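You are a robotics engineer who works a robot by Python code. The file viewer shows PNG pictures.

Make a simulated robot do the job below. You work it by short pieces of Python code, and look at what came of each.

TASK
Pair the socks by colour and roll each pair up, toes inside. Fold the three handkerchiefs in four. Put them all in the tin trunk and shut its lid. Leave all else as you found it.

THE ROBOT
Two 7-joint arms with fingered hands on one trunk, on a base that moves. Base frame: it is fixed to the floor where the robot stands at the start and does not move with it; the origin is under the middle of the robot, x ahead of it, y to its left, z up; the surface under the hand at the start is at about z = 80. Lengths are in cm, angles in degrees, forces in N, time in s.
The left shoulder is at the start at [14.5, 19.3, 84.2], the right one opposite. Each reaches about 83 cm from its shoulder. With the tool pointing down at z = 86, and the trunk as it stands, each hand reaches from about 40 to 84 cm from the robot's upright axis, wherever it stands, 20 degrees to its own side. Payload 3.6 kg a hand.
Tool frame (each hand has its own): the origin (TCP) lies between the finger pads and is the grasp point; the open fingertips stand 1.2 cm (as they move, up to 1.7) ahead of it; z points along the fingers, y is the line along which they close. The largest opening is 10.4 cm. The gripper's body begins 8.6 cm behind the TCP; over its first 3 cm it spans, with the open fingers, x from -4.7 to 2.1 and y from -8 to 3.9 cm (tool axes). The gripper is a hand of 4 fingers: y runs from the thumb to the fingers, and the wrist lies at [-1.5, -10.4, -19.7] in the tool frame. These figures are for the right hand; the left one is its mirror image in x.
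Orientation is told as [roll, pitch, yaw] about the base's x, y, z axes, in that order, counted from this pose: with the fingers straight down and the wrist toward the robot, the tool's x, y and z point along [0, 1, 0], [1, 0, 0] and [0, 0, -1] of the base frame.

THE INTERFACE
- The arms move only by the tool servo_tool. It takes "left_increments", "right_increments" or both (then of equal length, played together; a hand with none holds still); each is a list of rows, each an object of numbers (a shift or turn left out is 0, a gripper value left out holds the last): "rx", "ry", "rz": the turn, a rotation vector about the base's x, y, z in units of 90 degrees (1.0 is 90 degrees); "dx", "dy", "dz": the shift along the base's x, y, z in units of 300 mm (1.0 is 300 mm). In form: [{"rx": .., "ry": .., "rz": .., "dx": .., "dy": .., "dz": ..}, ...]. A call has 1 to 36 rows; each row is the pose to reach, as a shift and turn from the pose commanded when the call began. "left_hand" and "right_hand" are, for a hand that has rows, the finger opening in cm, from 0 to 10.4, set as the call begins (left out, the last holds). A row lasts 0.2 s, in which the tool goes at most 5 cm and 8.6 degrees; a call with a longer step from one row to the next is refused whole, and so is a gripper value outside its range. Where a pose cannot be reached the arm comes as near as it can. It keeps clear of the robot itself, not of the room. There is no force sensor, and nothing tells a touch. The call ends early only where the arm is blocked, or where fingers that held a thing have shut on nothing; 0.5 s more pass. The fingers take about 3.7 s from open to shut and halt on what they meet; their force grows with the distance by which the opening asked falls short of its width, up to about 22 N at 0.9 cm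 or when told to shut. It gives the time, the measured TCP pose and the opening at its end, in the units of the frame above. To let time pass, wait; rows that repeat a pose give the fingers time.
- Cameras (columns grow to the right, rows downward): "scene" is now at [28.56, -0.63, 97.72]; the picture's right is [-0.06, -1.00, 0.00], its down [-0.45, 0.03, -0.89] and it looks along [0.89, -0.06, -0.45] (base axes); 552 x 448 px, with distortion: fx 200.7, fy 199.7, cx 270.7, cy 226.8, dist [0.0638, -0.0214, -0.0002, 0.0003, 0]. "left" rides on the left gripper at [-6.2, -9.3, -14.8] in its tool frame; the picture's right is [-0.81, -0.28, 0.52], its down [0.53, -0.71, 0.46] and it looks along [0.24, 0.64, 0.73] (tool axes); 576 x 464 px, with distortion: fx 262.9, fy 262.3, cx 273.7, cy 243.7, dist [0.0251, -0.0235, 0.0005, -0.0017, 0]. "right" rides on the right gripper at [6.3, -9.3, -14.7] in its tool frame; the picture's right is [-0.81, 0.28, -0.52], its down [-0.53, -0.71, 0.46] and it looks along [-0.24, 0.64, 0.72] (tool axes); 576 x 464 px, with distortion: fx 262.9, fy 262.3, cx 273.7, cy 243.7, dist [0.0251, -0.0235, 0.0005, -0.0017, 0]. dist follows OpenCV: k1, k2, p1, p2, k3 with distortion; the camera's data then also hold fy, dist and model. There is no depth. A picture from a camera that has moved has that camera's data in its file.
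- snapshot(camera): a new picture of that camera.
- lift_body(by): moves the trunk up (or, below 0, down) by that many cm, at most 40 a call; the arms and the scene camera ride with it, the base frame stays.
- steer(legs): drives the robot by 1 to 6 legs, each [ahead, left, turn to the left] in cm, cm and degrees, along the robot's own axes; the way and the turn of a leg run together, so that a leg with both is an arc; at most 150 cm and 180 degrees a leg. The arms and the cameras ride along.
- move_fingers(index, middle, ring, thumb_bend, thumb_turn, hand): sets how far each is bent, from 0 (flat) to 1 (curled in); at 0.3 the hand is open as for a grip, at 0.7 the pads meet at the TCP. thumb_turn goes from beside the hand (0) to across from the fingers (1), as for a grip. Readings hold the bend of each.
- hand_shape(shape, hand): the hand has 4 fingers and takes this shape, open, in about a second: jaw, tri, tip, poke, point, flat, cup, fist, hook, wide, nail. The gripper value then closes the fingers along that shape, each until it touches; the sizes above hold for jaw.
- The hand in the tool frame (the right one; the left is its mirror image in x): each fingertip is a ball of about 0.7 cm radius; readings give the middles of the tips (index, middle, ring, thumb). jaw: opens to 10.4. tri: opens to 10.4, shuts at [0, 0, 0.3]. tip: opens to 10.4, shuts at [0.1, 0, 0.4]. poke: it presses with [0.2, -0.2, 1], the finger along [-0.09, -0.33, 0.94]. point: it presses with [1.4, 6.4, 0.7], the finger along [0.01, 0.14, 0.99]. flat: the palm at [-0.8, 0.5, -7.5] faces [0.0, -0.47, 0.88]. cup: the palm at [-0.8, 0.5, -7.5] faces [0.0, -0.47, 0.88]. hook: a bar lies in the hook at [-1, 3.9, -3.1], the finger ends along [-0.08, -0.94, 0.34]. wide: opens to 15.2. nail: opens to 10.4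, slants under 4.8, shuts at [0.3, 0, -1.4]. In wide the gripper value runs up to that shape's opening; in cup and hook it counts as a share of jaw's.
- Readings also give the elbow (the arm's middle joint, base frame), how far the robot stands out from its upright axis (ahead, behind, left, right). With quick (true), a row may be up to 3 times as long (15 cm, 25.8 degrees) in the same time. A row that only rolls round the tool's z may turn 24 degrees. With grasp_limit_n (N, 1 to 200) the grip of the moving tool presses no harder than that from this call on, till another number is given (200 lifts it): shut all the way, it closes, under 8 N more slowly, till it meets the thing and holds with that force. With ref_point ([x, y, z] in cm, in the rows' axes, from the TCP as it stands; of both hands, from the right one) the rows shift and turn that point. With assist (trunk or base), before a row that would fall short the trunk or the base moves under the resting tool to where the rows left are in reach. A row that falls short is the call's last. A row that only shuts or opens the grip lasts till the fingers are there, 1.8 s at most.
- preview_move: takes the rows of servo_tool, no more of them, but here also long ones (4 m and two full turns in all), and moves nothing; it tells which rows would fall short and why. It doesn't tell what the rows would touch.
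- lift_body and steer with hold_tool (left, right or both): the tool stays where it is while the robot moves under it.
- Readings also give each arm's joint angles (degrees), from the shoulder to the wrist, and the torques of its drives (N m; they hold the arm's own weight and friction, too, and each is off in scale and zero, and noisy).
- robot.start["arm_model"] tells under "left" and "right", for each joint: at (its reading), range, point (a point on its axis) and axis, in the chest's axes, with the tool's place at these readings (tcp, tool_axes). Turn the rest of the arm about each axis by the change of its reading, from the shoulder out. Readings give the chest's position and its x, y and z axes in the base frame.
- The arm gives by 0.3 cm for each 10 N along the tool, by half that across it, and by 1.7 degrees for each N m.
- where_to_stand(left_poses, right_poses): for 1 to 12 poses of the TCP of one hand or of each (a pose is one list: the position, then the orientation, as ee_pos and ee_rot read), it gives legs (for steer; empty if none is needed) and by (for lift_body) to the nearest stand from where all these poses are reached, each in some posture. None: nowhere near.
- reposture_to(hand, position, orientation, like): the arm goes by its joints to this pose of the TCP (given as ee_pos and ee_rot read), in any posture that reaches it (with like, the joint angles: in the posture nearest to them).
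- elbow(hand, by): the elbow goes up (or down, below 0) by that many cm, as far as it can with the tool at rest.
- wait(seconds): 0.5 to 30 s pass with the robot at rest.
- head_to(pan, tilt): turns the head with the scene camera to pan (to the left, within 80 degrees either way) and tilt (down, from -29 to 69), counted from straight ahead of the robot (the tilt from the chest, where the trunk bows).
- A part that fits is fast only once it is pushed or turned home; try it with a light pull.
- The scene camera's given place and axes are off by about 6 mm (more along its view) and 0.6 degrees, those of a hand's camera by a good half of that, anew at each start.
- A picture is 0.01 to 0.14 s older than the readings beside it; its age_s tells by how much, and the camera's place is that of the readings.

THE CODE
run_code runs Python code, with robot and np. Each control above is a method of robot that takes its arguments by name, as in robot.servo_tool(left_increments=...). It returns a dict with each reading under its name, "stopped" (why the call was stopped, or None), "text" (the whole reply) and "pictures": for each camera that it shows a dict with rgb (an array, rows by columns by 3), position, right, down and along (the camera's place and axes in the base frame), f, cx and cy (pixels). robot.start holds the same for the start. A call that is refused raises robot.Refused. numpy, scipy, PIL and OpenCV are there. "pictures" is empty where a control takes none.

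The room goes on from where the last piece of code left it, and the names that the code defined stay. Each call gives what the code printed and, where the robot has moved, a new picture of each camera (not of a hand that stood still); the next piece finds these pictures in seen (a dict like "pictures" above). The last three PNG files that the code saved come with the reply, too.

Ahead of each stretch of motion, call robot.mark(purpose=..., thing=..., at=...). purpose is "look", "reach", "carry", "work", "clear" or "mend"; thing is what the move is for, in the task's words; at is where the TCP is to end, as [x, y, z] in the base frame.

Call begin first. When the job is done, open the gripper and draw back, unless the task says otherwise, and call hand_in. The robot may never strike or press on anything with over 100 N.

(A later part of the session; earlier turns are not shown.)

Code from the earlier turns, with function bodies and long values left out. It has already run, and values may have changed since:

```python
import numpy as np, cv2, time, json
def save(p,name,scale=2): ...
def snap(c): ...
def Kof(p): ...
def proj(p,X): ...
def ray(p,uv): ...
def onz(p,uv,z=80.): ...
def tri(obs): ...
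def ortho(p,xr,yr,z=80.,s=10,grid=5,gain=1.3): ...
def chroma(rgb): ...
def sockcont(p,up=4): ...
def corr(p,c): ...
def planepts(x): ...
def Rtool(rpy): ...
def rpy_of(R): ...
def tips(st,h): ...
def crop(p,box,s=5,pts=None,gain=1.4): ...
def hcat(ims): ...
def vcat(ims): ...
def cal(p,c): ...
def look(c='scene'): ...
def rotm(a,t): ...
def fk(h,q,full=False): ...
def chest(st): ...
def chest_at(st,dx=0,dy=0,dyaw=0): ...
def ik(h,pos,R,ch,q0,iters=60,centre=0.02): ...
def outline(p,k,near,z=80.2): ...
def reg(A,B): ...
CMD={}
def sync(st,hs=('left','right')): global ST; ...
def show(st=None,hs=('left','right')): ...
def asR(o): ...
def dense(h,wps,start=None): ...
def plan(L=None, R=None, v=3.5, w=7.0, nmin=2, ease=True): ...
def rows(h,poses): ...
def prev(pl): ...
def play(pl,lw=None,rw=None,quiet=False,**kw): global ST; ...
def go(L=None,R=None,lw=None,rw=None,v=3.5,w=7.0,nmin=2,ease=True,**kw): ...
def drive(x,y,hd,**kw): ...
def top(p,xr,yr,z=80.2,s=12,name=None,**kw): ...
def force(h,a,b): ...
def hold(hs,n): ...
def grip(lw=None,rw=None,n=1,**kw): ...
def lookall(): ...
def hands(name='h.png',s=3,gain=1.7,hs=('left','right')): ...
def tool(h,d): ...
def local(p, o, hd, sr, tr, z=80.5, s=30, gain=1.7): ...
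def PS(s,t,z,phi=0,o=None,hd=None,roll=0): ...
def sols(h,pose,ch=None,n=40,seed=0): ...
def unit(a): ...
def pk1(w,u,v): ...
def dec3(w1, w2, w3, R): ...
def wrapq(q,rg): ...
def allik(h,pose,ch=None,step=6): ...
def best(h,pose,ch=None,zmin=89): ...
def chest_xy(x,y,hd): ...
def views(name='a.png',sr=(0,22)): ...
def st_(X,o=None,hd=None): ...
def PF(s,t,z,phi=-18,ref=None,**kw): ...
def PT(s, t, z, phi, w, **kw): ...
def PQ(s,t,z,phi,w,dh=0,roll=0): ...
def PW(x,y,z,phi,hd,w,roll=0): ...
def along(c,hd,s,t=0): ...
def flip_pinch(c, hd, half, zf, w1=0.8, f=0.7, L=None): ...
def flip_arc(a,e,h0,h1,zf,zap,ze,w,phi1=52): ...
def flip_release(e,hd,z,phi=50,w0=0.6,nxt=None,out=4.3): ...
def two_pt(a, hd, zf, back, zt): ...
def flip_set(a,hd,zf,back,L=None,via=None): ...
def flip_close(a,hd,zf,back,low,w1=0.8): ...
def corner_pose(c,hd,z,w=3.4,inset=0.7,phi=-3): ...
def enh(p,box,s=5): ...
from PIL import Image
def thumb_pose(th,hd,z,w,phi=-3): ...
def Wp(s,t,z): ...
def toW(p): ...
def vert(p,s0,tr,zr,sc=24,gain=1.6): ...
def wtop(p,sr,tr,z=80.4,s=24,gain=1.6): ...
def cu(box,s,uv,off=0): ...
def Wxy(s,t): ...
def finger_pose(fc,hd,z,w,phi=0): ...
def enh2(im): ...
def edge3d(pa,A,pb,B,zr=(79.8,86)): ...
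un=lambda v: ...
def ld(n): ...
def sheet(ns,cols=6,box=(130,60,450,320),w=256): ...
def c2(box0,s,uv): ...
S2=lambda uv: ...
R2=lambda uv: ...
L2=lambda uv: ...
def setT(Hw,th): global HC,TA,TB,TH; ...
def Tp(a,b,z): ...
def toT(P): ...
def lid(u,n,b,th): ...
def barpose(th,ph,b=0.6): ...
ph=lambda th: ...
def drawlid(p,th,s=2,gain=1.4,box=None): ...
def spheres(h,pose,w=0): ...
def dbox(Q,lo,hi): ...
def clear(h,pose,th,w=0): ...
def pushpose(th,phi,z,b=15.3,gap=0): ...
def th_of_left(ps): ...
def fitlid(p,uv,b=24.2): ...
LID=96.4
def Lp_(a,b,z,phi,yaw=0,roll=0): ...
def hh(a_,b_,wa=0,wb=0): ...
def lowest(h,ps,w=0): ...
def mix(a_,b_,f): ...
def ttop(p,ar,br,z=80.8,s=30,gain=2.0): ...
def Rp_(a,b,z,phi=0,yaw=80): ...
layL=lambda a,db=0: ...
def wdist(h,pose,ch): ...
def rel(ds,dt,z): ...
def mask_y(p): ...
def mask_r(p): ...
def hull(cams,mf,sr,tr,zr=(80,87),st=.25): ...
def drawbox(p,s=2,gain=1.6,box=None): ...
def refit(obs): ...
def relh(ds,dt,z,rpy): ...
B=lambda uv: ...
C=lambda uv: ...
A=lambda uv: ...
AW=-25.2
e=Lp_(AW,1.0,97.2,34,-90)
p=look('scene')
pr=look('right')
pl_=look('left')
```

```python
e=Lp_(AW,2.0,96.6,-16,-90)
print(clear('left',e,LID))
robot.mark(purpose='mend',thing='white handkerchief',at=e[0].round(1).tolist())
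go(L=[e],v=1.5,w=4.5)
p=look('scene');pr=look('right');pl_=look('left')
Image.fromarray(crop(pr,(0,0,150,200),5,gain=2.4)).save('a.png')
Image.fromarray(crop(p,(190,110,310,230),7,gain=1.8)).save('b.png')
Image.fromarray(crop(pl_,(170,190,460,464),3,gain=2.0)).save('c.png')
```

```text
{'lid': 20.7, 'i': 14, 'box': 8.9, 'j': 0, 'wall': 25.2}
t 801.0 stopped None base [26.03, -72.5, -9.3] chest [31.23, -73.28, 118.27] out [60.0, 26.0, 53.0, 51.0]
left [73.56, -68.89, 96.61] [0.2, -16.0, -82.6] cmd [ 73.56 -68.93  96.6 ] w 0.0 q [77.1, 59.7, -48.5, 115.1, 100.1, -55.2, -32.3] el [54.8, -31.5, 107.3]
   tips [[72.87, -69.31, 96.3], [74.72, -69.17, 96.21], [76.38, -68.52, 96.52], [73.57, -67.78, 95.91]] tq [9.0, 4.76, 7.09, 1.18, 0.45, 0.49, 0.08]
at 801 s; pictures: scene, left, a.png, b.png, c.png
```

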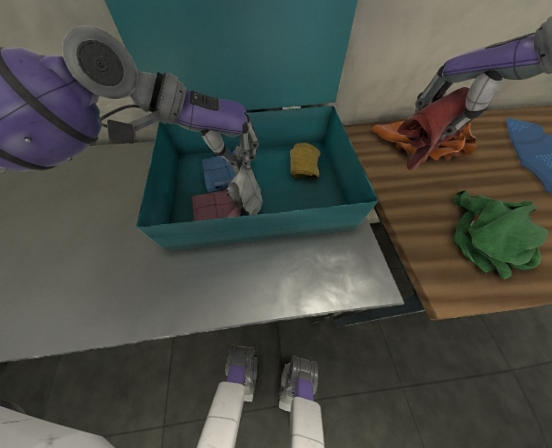

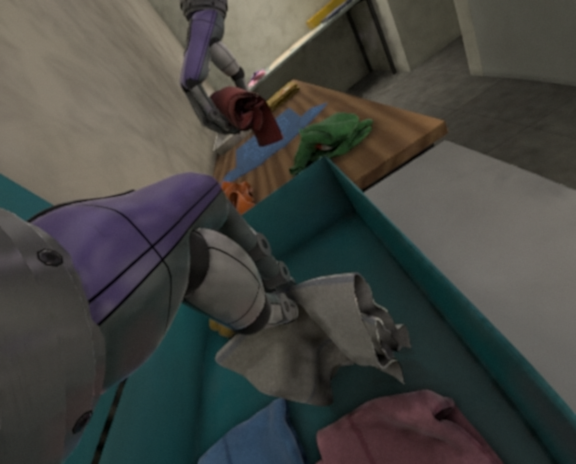

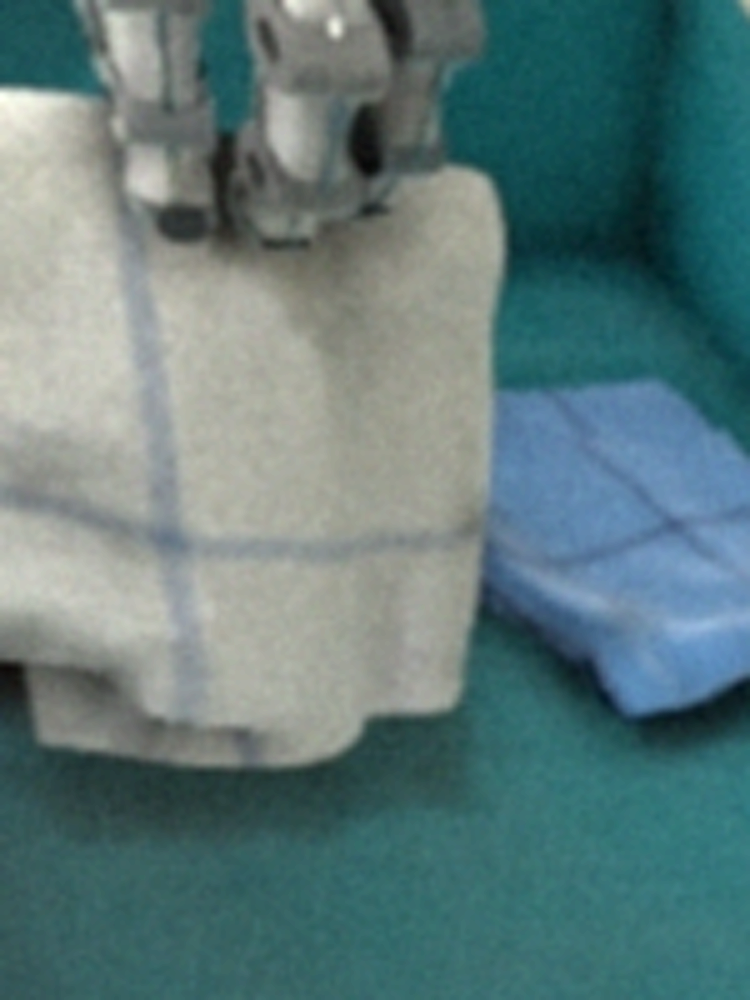

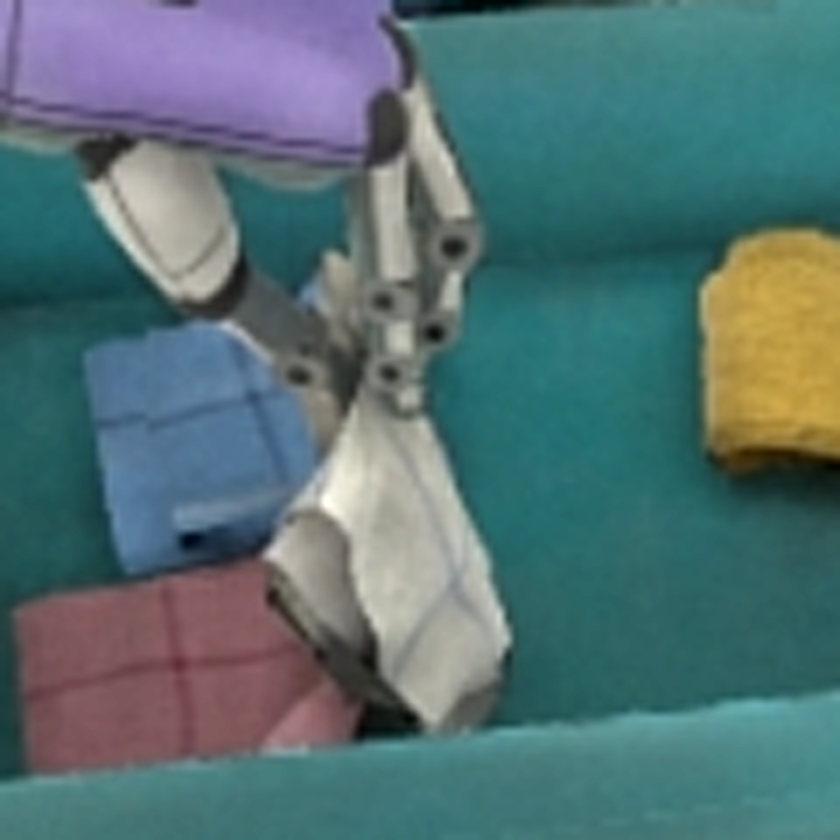

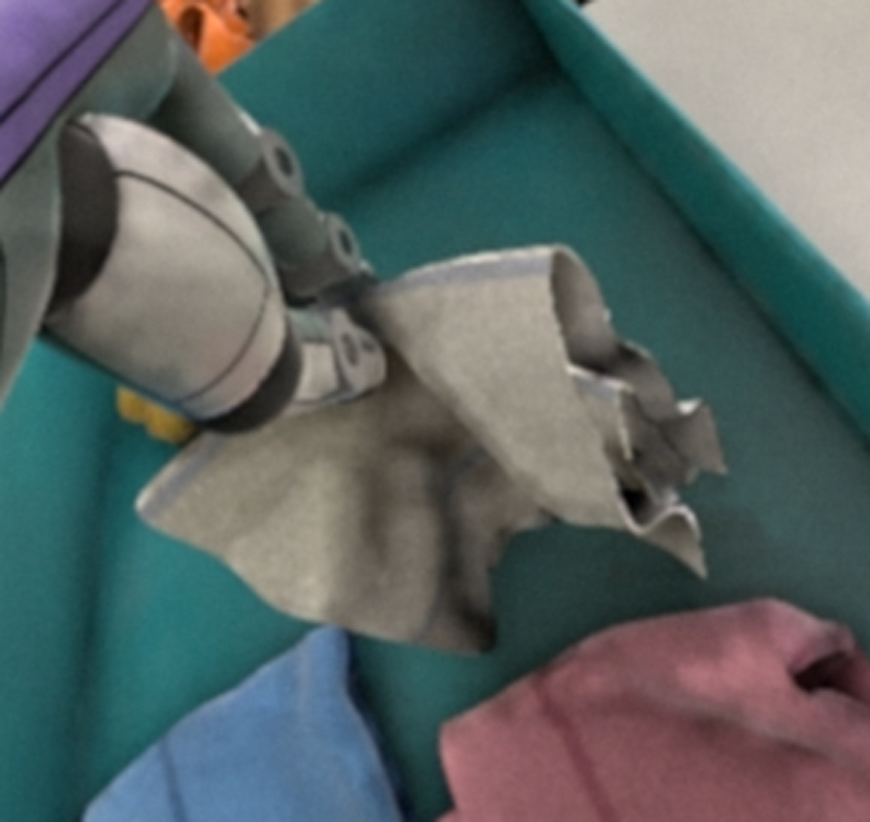

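```python
Lb=[Lp_(AW,2.6,95.0,-8,-90),Lp_(AW,0,93.5,-3,-90),Lp_(AW,-3.3,92.2,2,-90),Lp_(AW,-6.6,90.7,8,-90)]
robot.mark(purpose='carry',thing='white handkerchief',at=Tp(AW,-10.8,83).round(1).tolist())
go(L=Lb,v=1.3,w=4)
p=look('scene');pr=look('right');pl_=look('left')
Image.fromarray(crop(pr,(0,80,150,230),6,gain=2.6)).save('a.png')
Image.fromarray(crop(p,(210,125,330,235),7,gain=1.8)).save('b.png')
Image.fromarray(crop(pl_,(170,190,460,464),3,gain=2.0)).save('c.png')
```

```text
t 804.3 stopped None base [26.03, -72.5, -9.3] chest [31.26, -73.31, 118.25] out [60.0, 26.0, 42.0, 51.0]
left [74.6, -77.52, 90.72] [0.1, 8.0, -82.9] cmd [ 74.63 -77.46  90.7 ] w 0.0 q [91.6, 33.6, -65.8, 102.3, 76.2, -74.3, -11.8] el [63.4, -43.8, 106.3]
   tips [[73.89, -77.78, 90.3], [75.73, -77.61, 90.18], [77.41, -77.13, 90.64], [74.59, -76.22, 90.53]] tq [11.73, 1.46, 7.03, 1.32, 0.15, 0.39, 0.06]
at 805 s; pictures: scene, left, a.png, b.png, c.png
```

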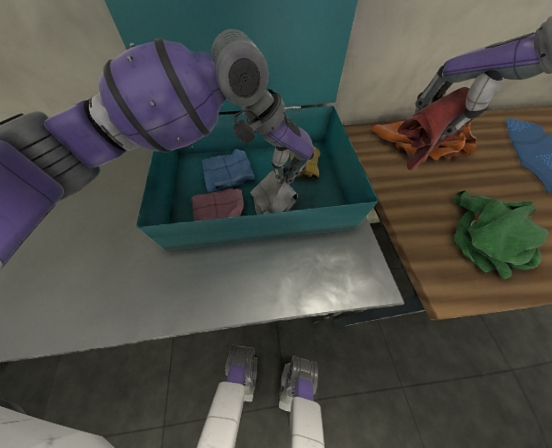

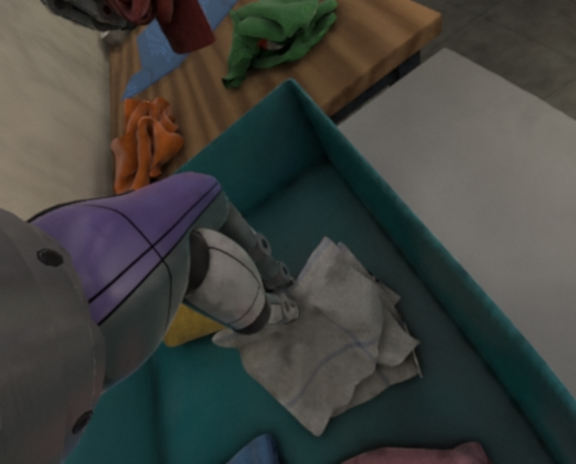

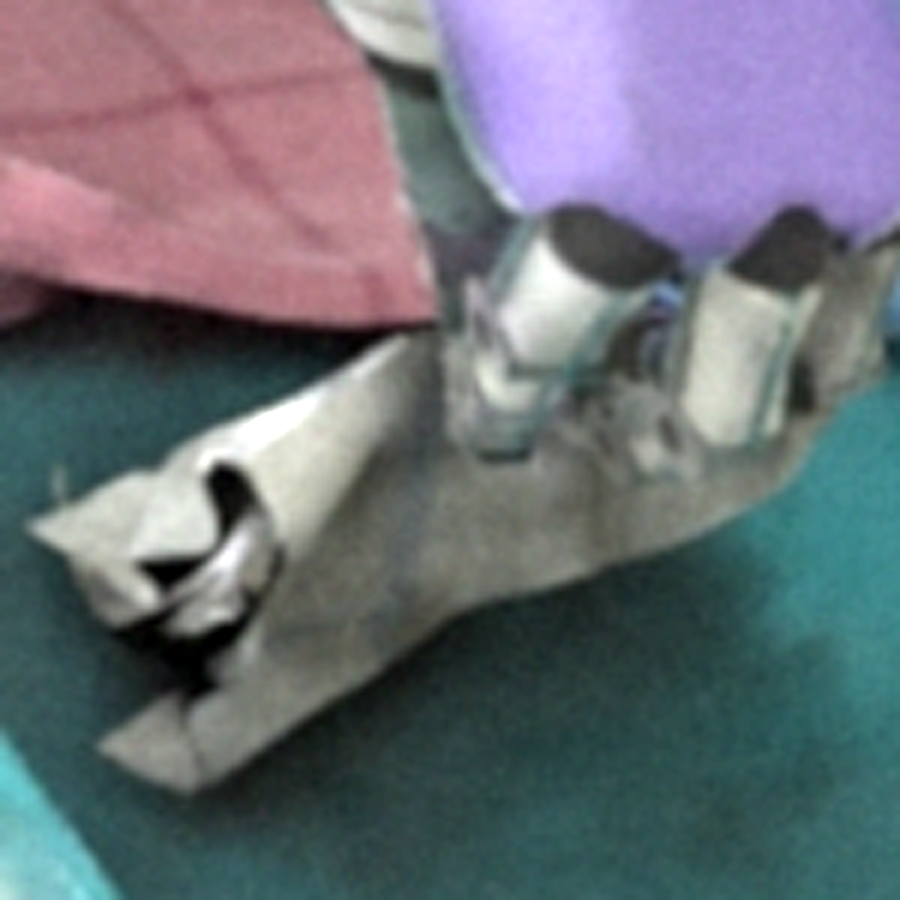

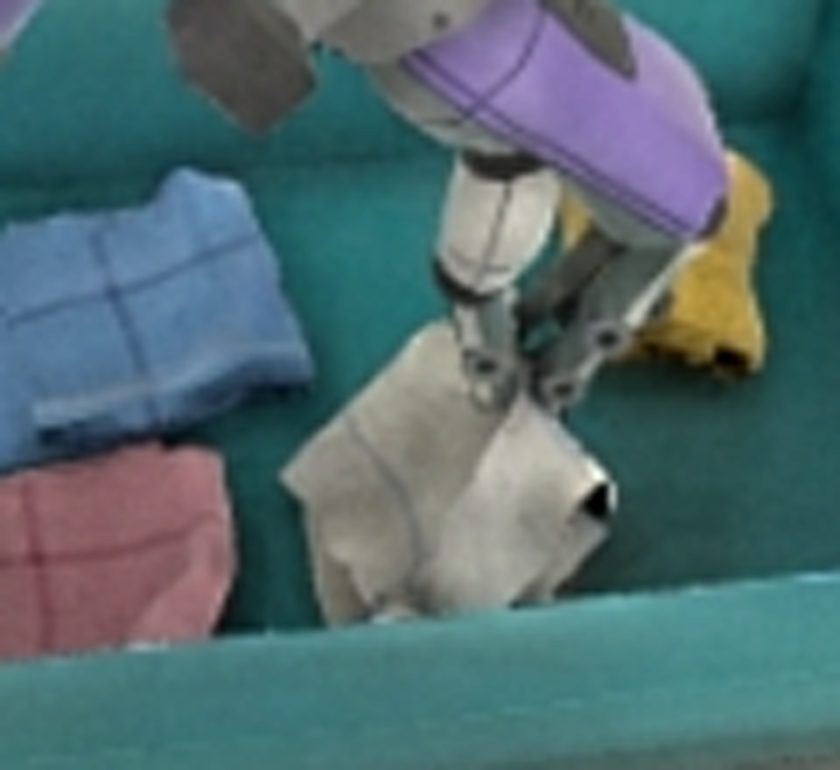

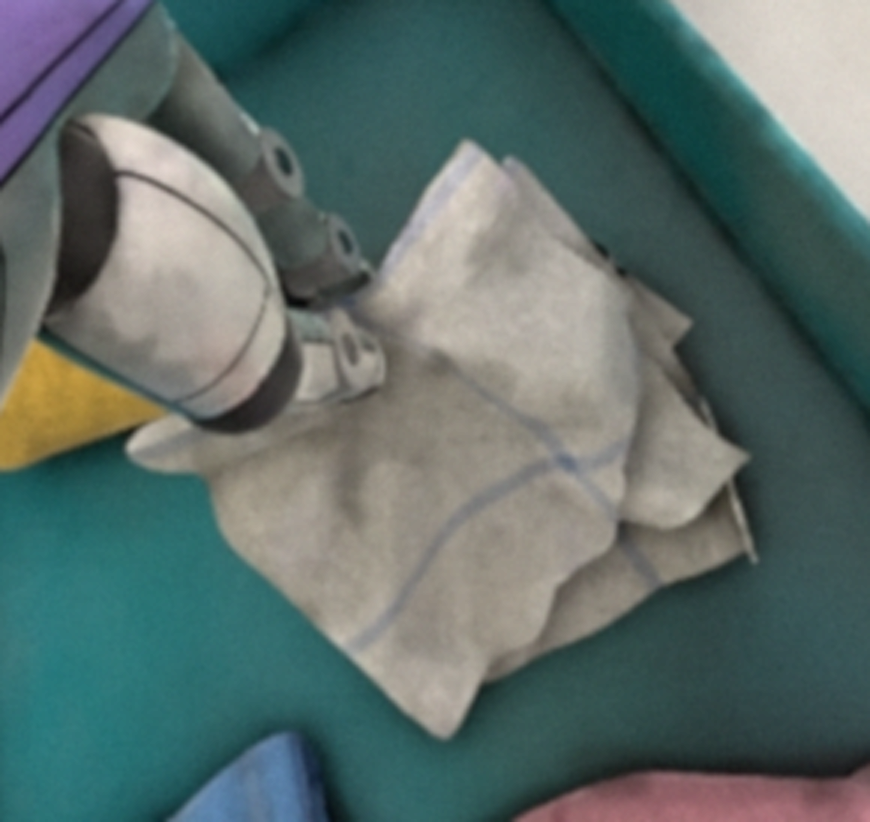

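```python
B=lambda uv:(pr,cu((0,80),6,uv));A=lambda uv:(pl_,cu((170,190),3,uv));C=lambda uv:(p,cu((210,125),7,uv))
for nm,obs in dict(L4c=[B((100,748)),A((690,322))],L1c=[B((28,524)),A((750,457))],L3c=[B((58,468)),A((755,560))],fold=[B((210,460)),A((470,140))],far=[A((445,738)),C((282,475))]).items():
    X,e=tri(obs);print(nm,toT(X).round(1),e)
print('kink on floor',toT(onz(pr,[B((190,793))[1]],80.8)[0]).round(1))
acc=np.mean([look('right')['rgb'].astype(float) for _ in range(6)],0);q=dict(pr);q['rgb']=acc.astype(np.uint8)
Image.fromarray(crop(q,(0,145,90,220),11,gain=2.8)).save('a.png')
acc=np.mean([look('left')['rgb'].astype(float) for _ in range(6)],0);q=dict(pl_);q['rgb']=acc.astype(np.uint8)
Image.fromarray(crop(q,(310,225,440,395),6,gain=2.4)).save('b.png')
```

```text
L4c [-32.1  -4.8  80.7] [0.15 0.15]
L1c [-31.3  -0.9  82.6] [0.22 0.22]
L3c [-30.1   1.2  81.5] [0.17 0.17]
fold [-30.3  -8.   91.7] [0.03 0.03]
far [-20.5   2.1  81.6] [0.04 0.04]
kink on floor [-31.2  -6.5  80.8]
at 806 s; pictures: a.png, b.png
```

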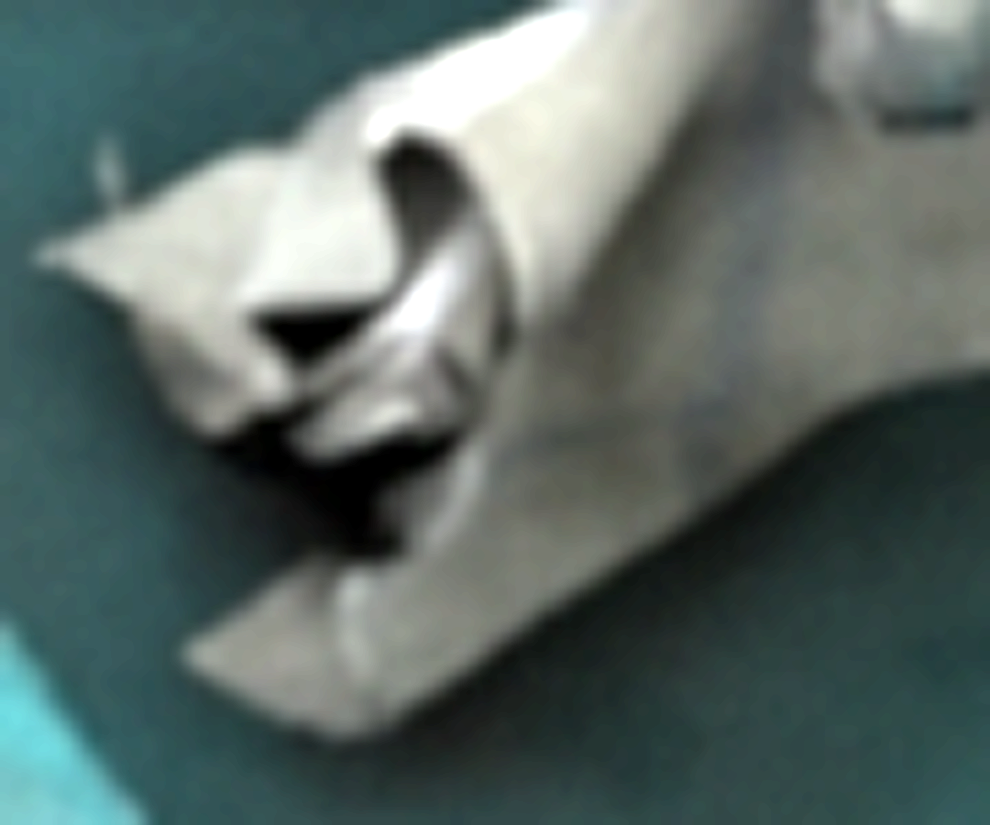

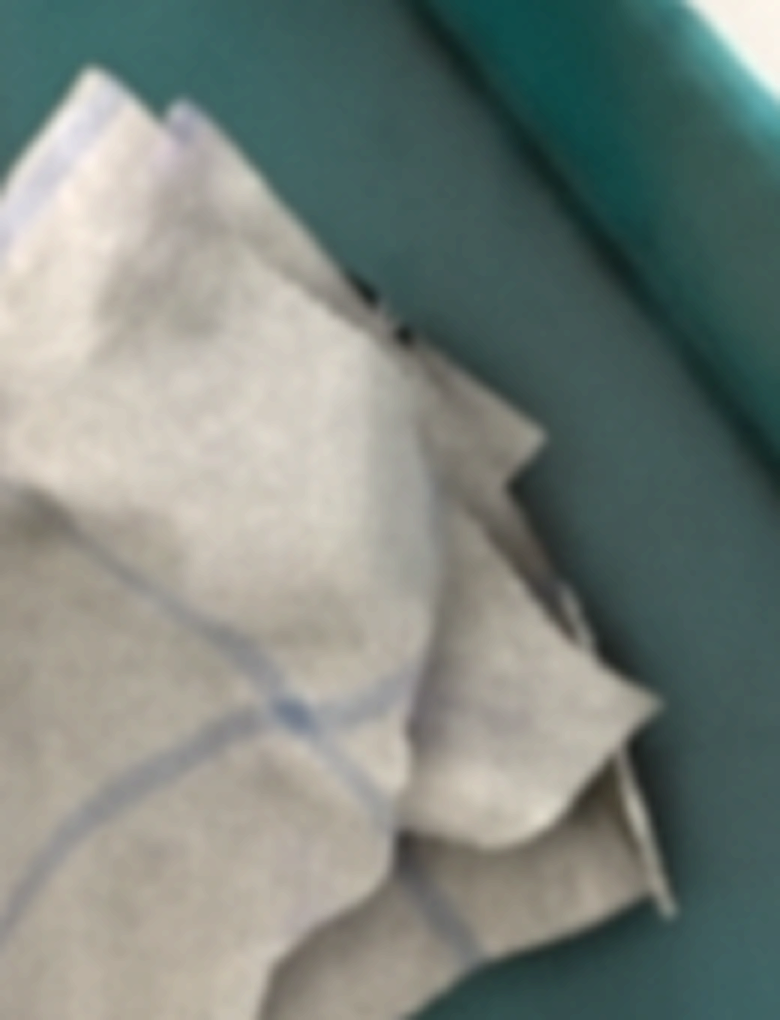

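```python
Lb=[Lp_(AW,-10.4,88.4,13,-90),Lp_(AW,-13.2,85.5,19,-90),Lp_(AW,-14.6,82.8,22,-90)]
print([(clear('left',q,LID,3)['box'],lowest('left',q,3),hh(q,CMD['right'],3,2)) for q in Lb+[Lp_(AW,-17.2,83,8,-90)]])
go(L=Lb,v=1.1,w=4)
p=look('scene');pr=look('right');pl_=look('left')
Image.fromarray(crop(pr,(0,110,170,280),6,gain=2.6)).save('a.png')
Image.fromarray(ttop(pl_,(-36,-12),(-20,6),s=34,gain=2.3)).save('b.png')
Image.fromarray(crop(pl_,(170,190,500,464),3,gain=2.0)).save('c.png')
```

```text
[(7.7, 86.8, 13.7), (3.7, 83.7, 10.9), (1.9, 80.9, 10.1), (1.1, 81.6, 10.2)]
t 809.3 stopped None base [26.03, -72.5, -9.3] chest [31.25, -73.29, 118.25] out [60.0, 26.0, 29.0, 51.0]
left [75.59, -85.42, 82.79] [0.0, 21.6, -82.8] cmd [ 75.62 -85.4   82.8 ] w 0.0 q [93.1, 10.5, -75.7, 75.7, 67.4, -77.5, -12.2] el [64.9, -56.4, 105.0]
   tips [[74.86, -85.58, 82.34], [76.7, -85.37, 82.21], [78.4, -85.0, 82.72], [75.58, -84.11, 82.91]] tq [12.71, -0.66, 6.35, 1.55, 0.05, 0.24, -0.06]
at 809 s; pictures: scene, left, a.png, b.png, c.png
```

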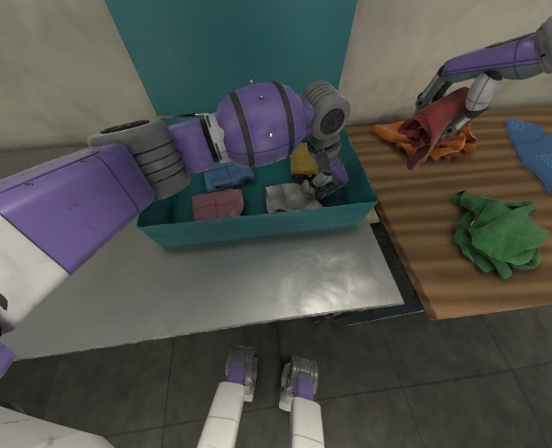

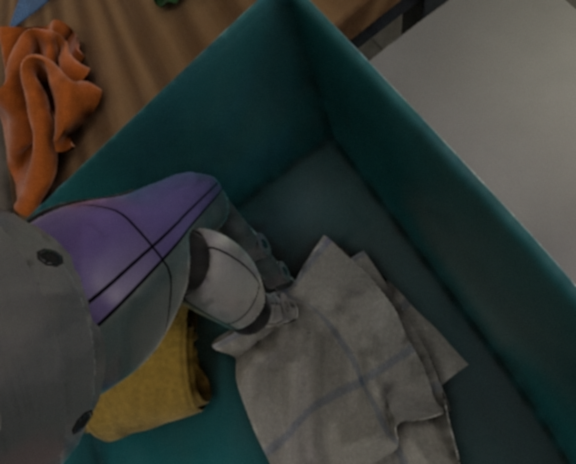

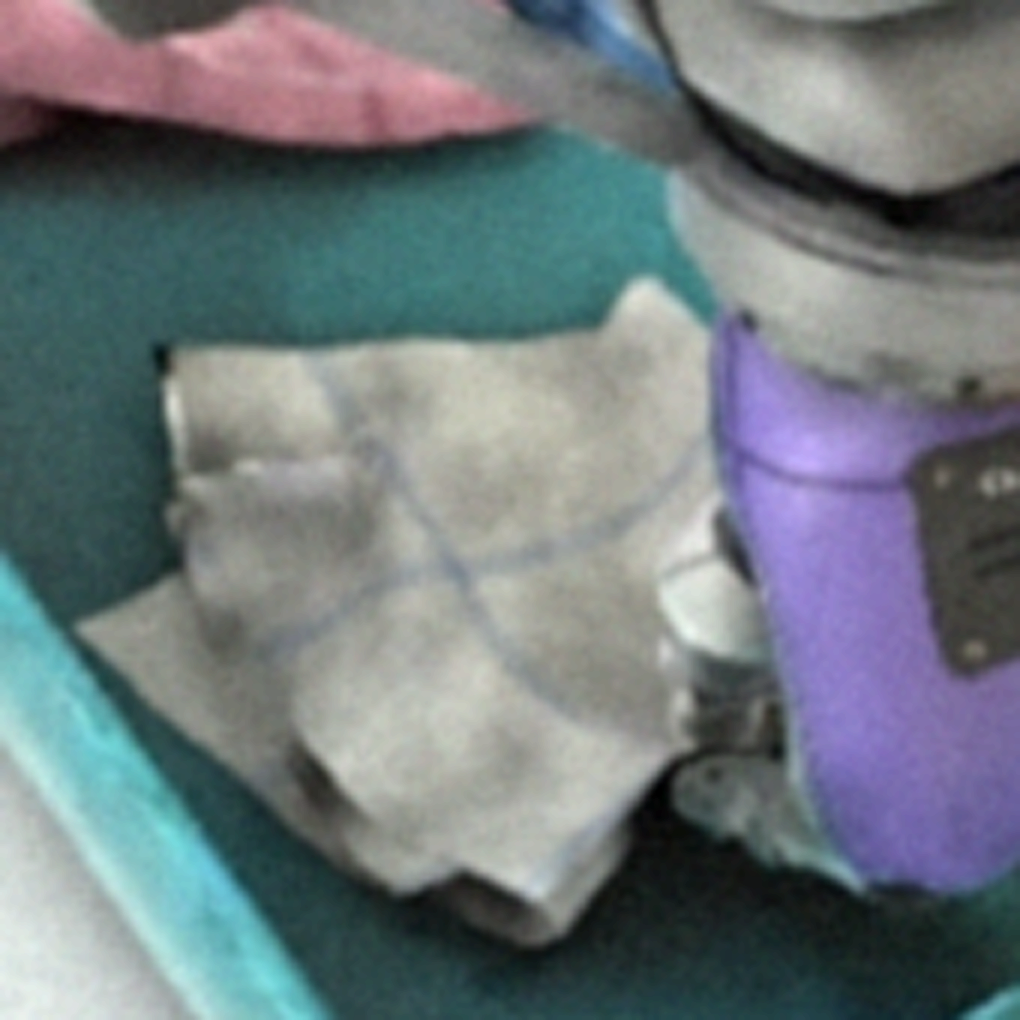

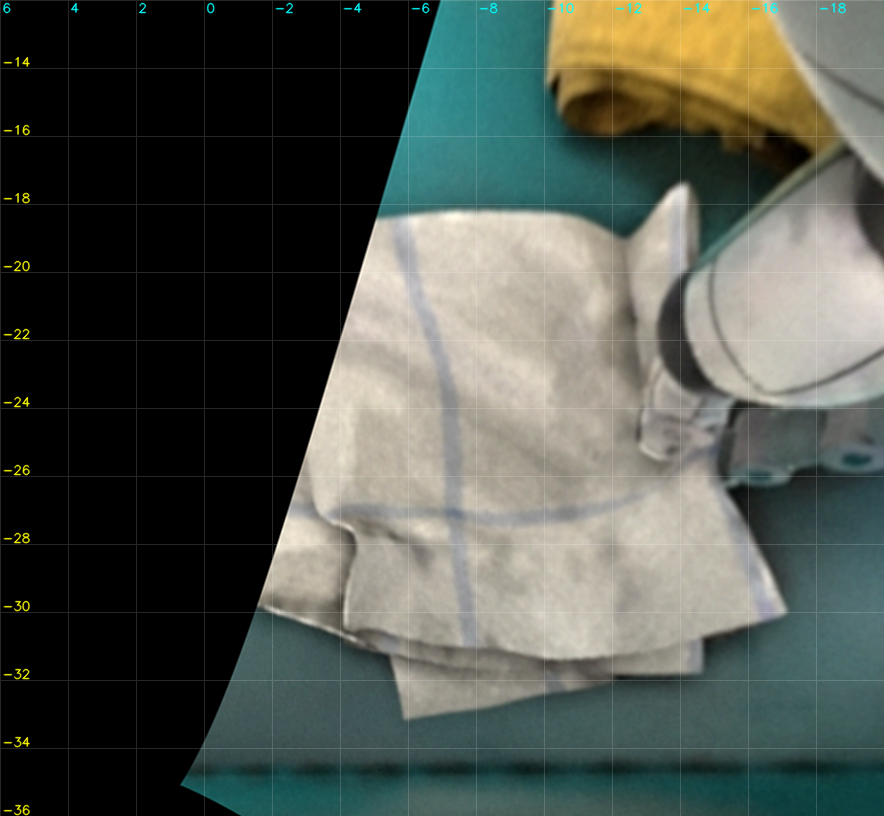

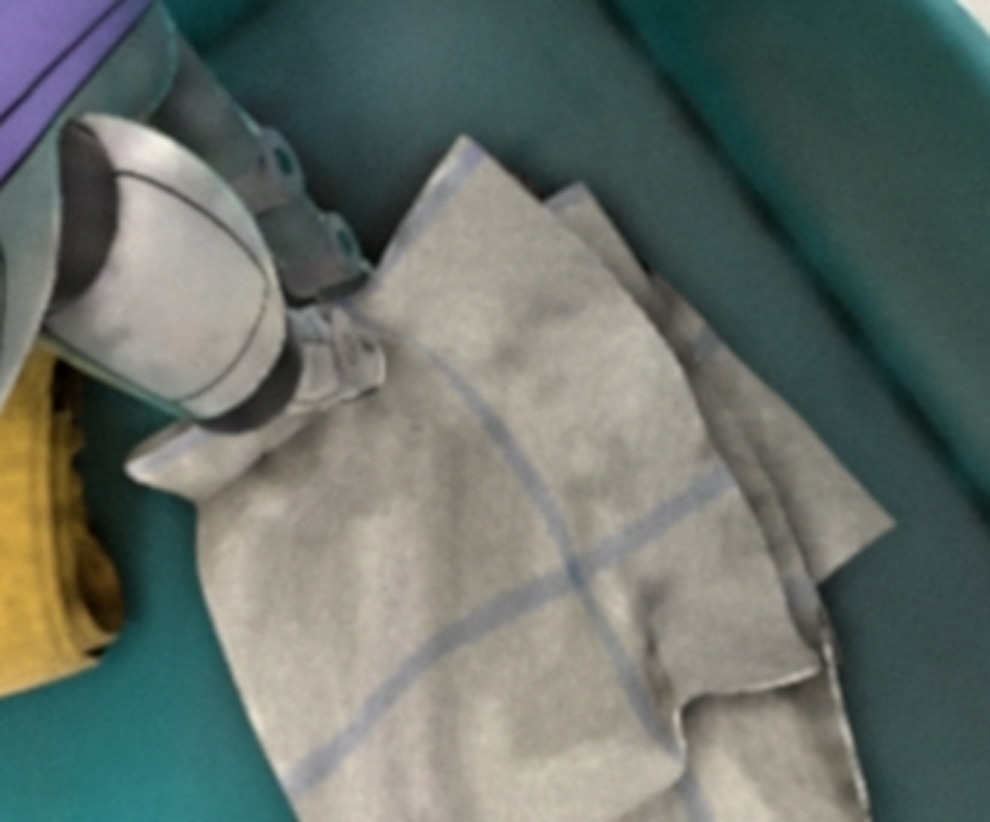

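```python
e=Lp_(-24,-12,95,0,-90)
robot.mark(purpose='clear',thing='white handkerchief',at=e[0].round(1).tolist())
play(plan(L=[Lp_(AW,-14.8,82.7,21,-90)],nmin=5,ease=False),lw=2.6,grasp_limit_n=200,quiet=True)
pl=plan(L=[Lp_(AW,-16.8,83.4,10,-90),Lp_(AW,-16.8,87,4,-90),e],v=1.3,w=4)
print([clear('left',q,LID,2.6)['box'] for q in pl['left']])
play(pl)
p=look('scene');pr=look('right');pl_=look('left')
Image.fromarray(crop(pr,(0,110,190,290),5,gain=2.6)).save('a.png')
Image.fromarray(hcat([ttop(pl_,(-36,-12),(-22,4),s=26,gain=2.3),ttop(pr,(-36,-12),(-22,4),s=26,gain=2.6)])).save('b.png')
Image.fromarray(crop(pl_,(250,190,500,464),4,gain=2.0)).save('c.png')
```

```text
[1.6, 1.3, 1.0, 1.2, 1.6, 2.4, 2.5, 2.6, 3.0, 3.6, 4.6, 5.7, 6.8, 8.0, 8.8, 9.1]
t 814.1 stopped None base [26.03, -72.5, -9.3] chest [31.23, -73.3, 118.33] out [60.0, 26.0, 39.0, 51.0]
left [76.46, -82.69, 95.01] [0.1, 0.1, -82.9] cmd [ 76.49 -82.67  95.  ] w 2.63 q [94.1, 27.8, -62.6, 96.9, 78.1, -71.1, -12.6] el [64.7, -46.9, 107.1]
   tips [[76.18, -84.75, 94.44], [77.79, -84.63, 94.72], [79.43, -84.4, 95.06], [76.19, -80.59, 94.68]] tq [11.92, 0.57, 7.46, 1.13, 0.21, 0.41, 0.05]
at 814 s; pictures: scene, left, a.png, b.png, c.png
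```

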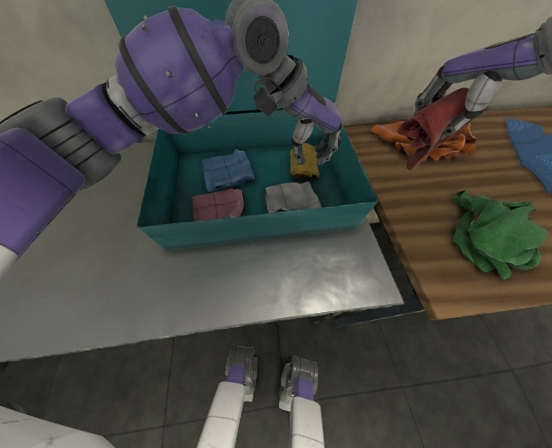

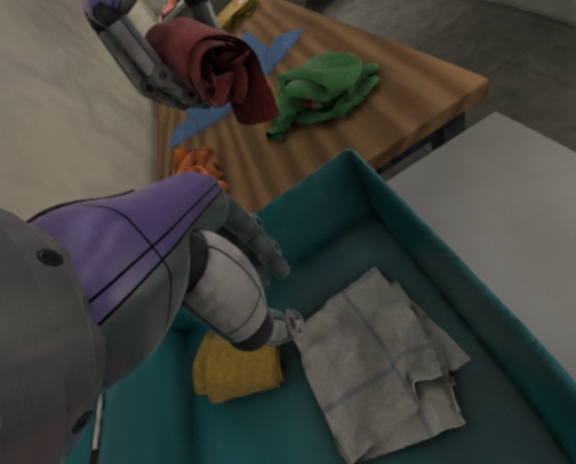

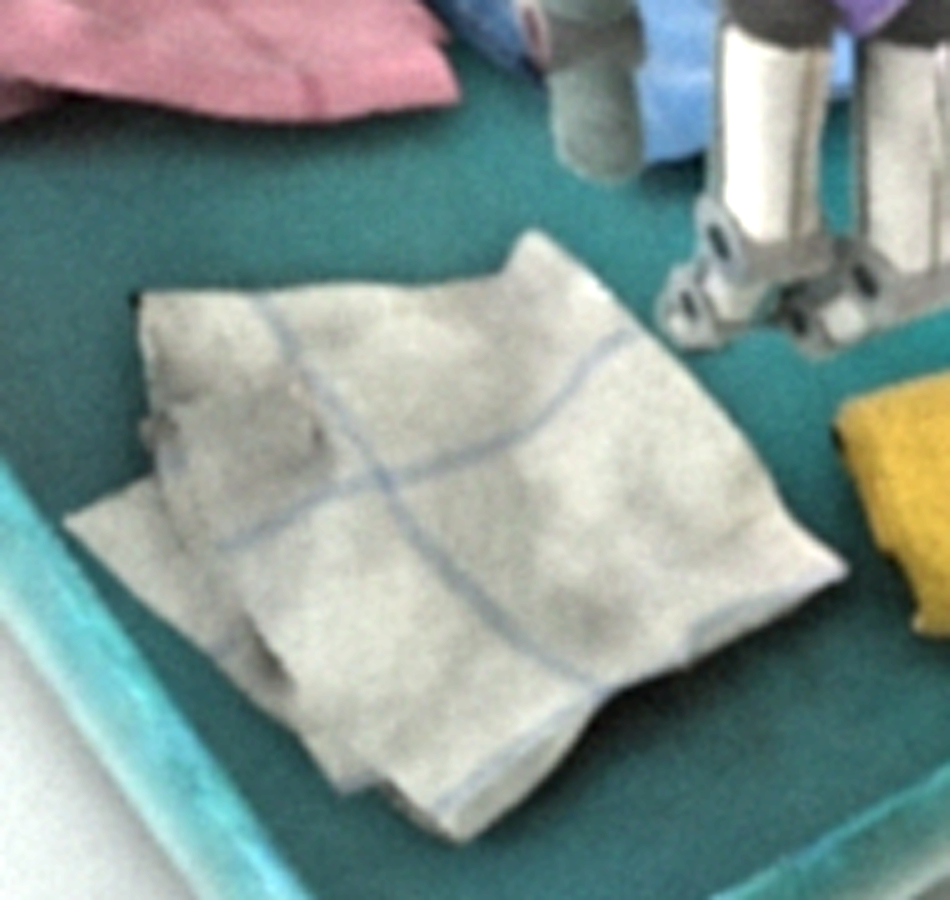

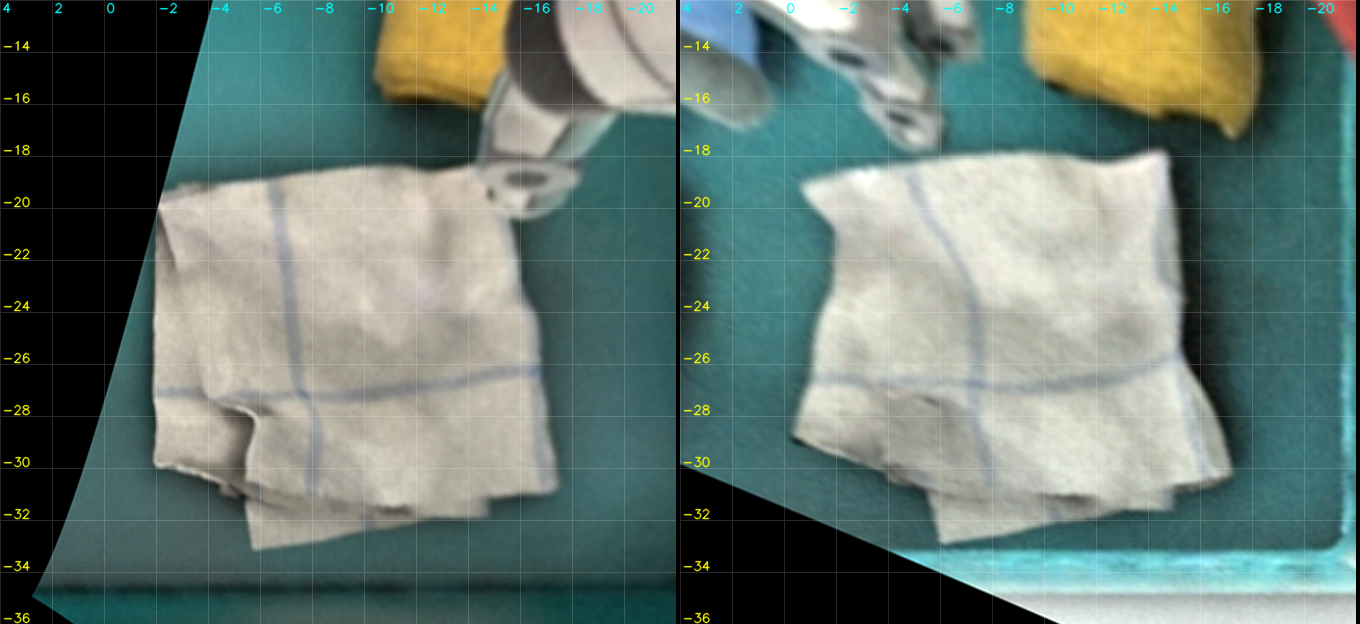

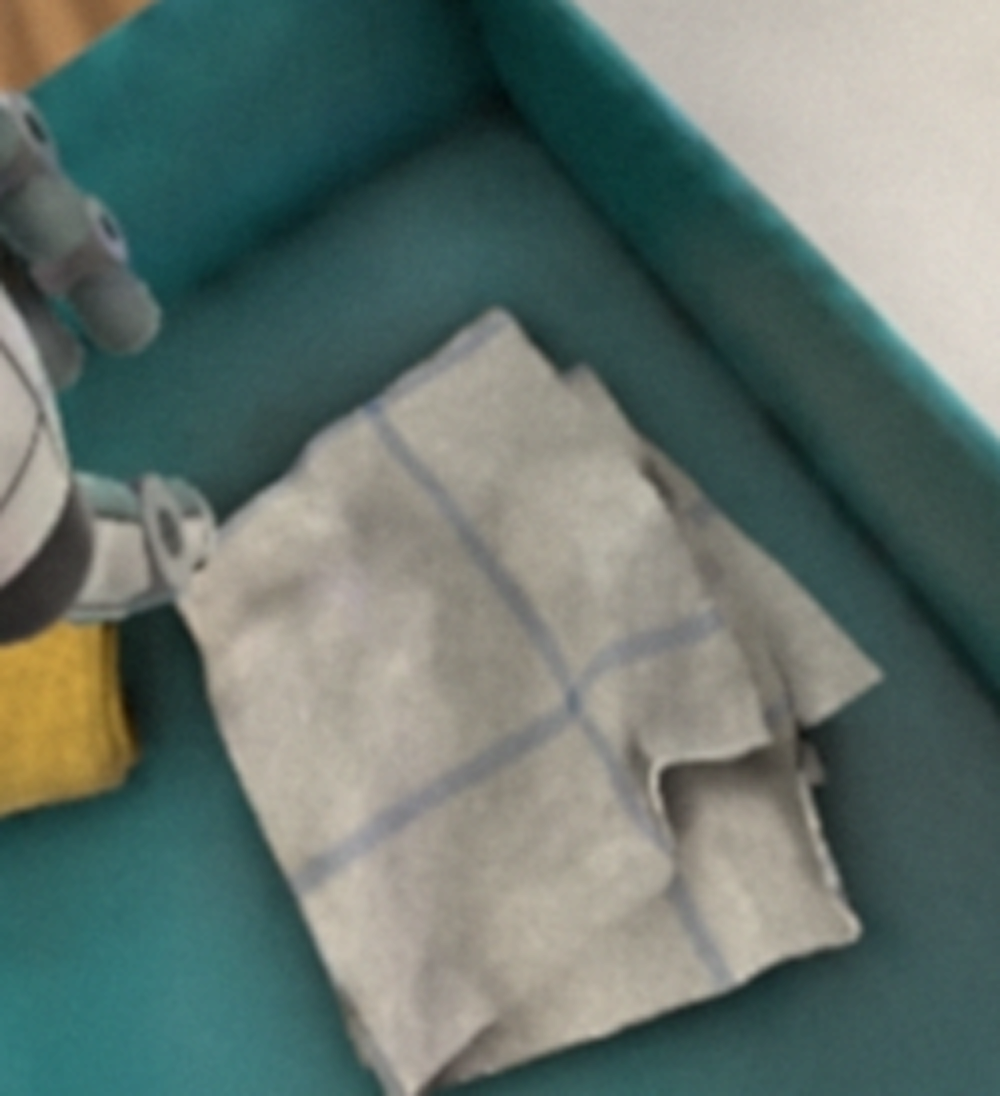

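```python
robot.mark(purpose='mend',thing='white handkerchief',at=Tp(-28.6,-2.6,81.4).round(1).tolist())
r=robot.hand_shape(shape='poke',hand='left');ST=r
ft=np.array(r['left_fingertips']);print(ft)
def pokepose(a,b,zb,yaw=-90,phi=0):
    R=Lp_(0,0,0,phi,yaw)[1];return (Tp(a,b,zb+0.7)-R@ft[0],R)
q=pokepose(-28.7,-2.7,83.2)
print(toT(q[0]),clear('left',pokepose(-30,-5,80.3),LID))
go(L=[pokepose(-28,-3.6,88),q],v=1.8)
p=look('scene');pr=look('right');pl_=look('left')
T_=tips(ST,'left');print([toT(x).round(1) for x in T_])
mk=[Tp(-28.7,-2.7,81.2)]
Image.fromarray(crop(pr,(0,110,190,290),5,gain=2.6,pts=mk)).save('a.png')
Image.fromarray(crop(pl_,(200,170,450,400),4,gain=2.2,pts=mk)).save('c.png')
```

```text
[[-0.14  0.36  0.43]
 [ 0.94 -0.25 -4.45]
 [ 2.49 -0.7  -5.1 ]
 [-1.09  0.02 -3.89]]
[-28.56  -2.34  84.33] {'lid': 24.0, 'i': 14, 'box': 2.0, 'j': 19, 'wall': 29.9}
t 818.5 stopped None base [26.03, -72.5, -9.3] chest [31.24, -73.29, 118.28] out [60.0, 26.0, 47.0, 51.0]
left [70.78, -73.63, 84.28] [0.1, 0.1, -82.8] cmd [ 70.77 -73.65  84.33] w 0.0 q [77.0, 46.1, -64.6, 112.6, 72.7, -59.1, -16.7] el [57.9, -37.3, 103.0]
   tips [[70.47, -73.65, 84.03], [71.63, -73.15, 88.92], [73.17, -72.58, 89.71], [70.16, -73.28, 88.35]] tq [9.28, 2.55, 6.57, 1.62, 0.21, 0.4, -0.01]
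[array([-28.9,  -2.3,  84. ]), array([-27.6,  -1.9,  88.9]), array([-26. ,  -1.6,  89.7]), array([-29.1,  -1.9,  88.3])]
at 819 s; pictures: scene, left, a.png, c.png
```

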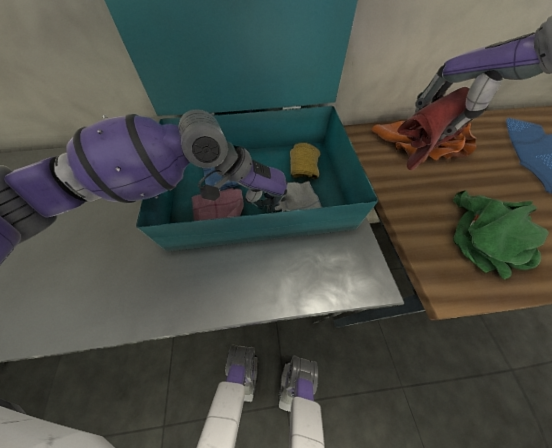

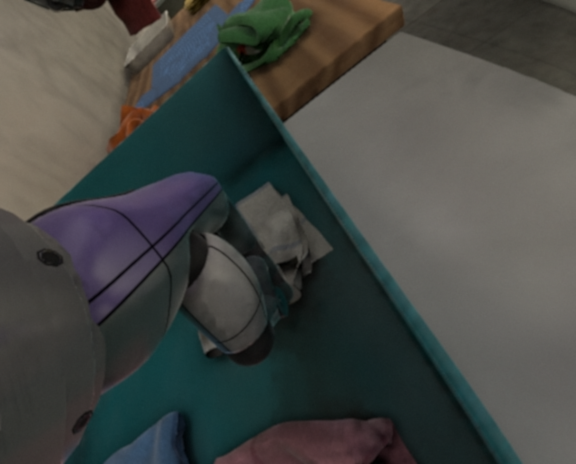

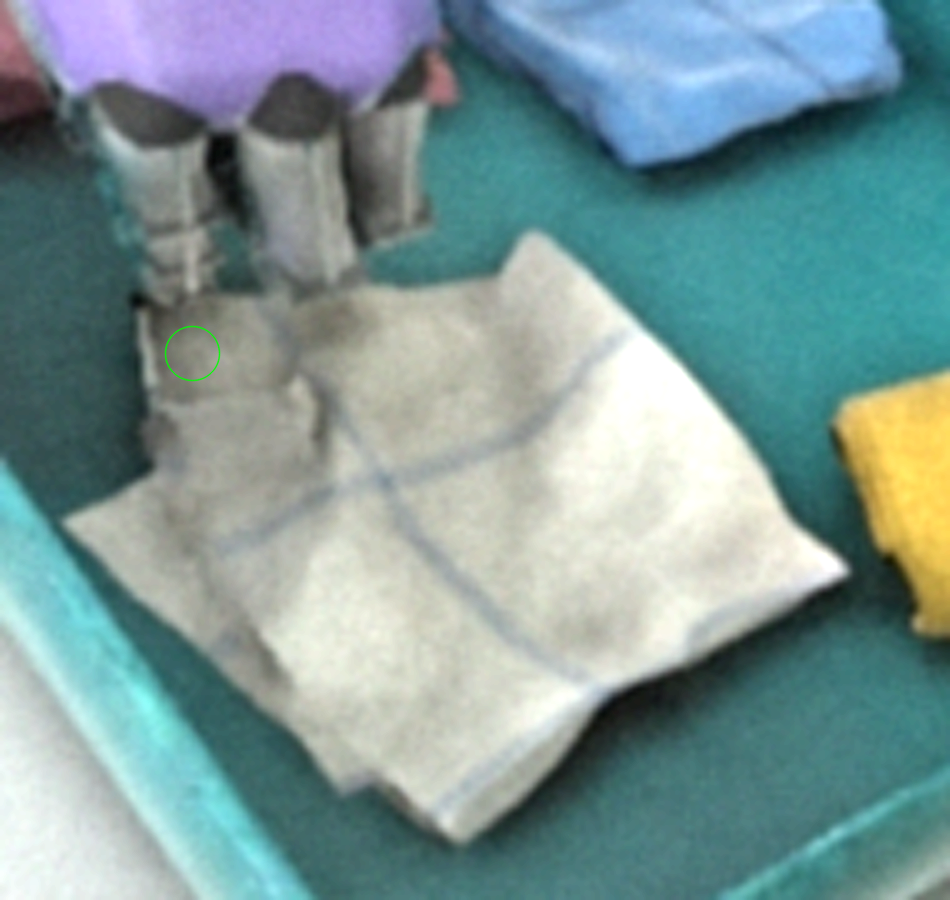

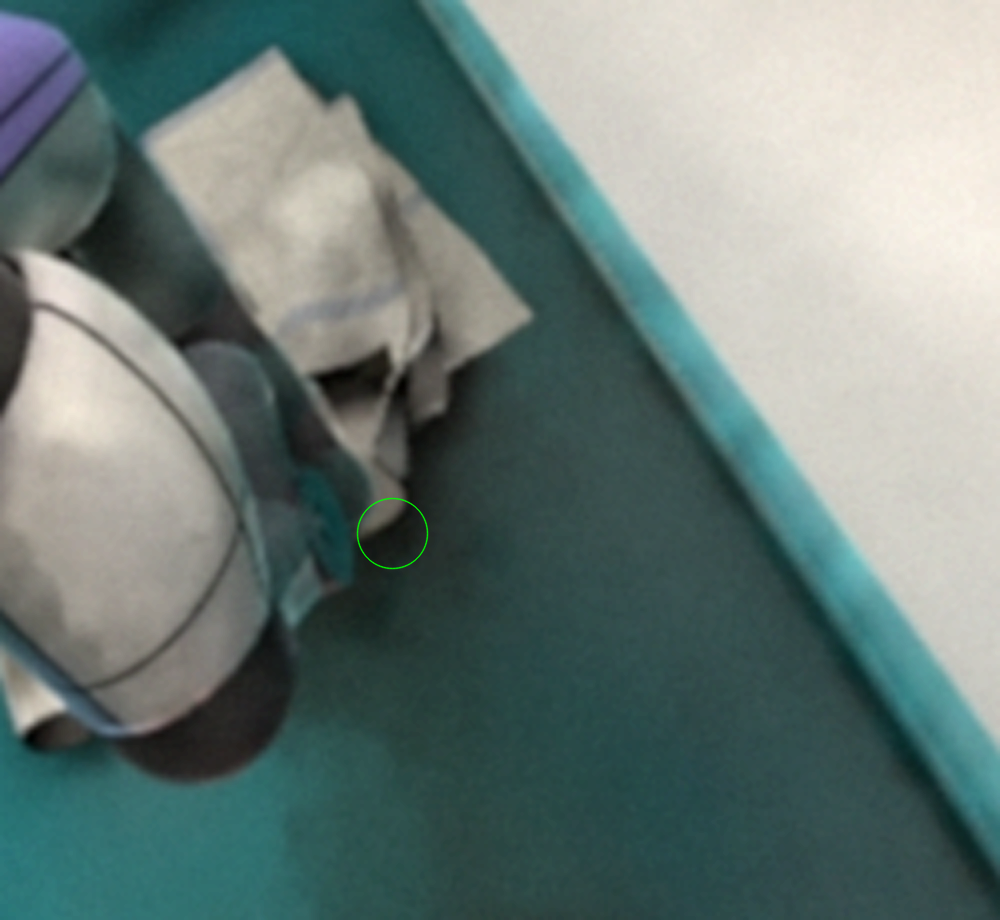

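```python
ft=np.array(ST['left_fingertips']);print(ft[0])
go(L=[pokepose(-28.8,-2.9,81.8),pokepose(-28.8,-2.9,80.4)],v=0.6)
p=look('scene');pr=look('right');pl_=look('left')
T_=tips(ST,'left');print(toT(T_[0]).round(2),np.array(ST['left_fingertips'])[0])
Image.fromarray(crop(pr,(0,110,190,290),5,gain=2.6,pts=T_[:1])).save('a.png')
Image.fromarray(crop(pl_,(200,150,450,380),4,gain=2.2,pts=T_[:1])).save('c.png')
```

```text
[-0.31 -0.02  0.25]
t 820.7 stopped None base [26.03, -72.5, -9.3] chest [31.24, -73.29, 118.28] out [60.0, 26.0, 46.0, 51.0]
left [70.88, -74.21, 81.42] [0.1, 0.1, -82.8] cmd [ 70.91 -74.22  81.35] w 0.0 q [74.6, 44.2, -65.8, 109.3, 70.5, -56.4, -18.6] el [57.6, -38.0, 101.7]
   tips [[70.61, -74.04, 81.18], [71.73, -73.73, 86.06], [73.27, -73.16, 86.85], [70.26, -73.86, 85.49]] tq [8.86, 3.33, 5.75, 2.28, 0.27, 0.25, -0.06]
[-28.77  -2.71  81.18] [-0.25 -0.2   0.24]
at 821 s; pictures: scene, left, a.png, c.png
```

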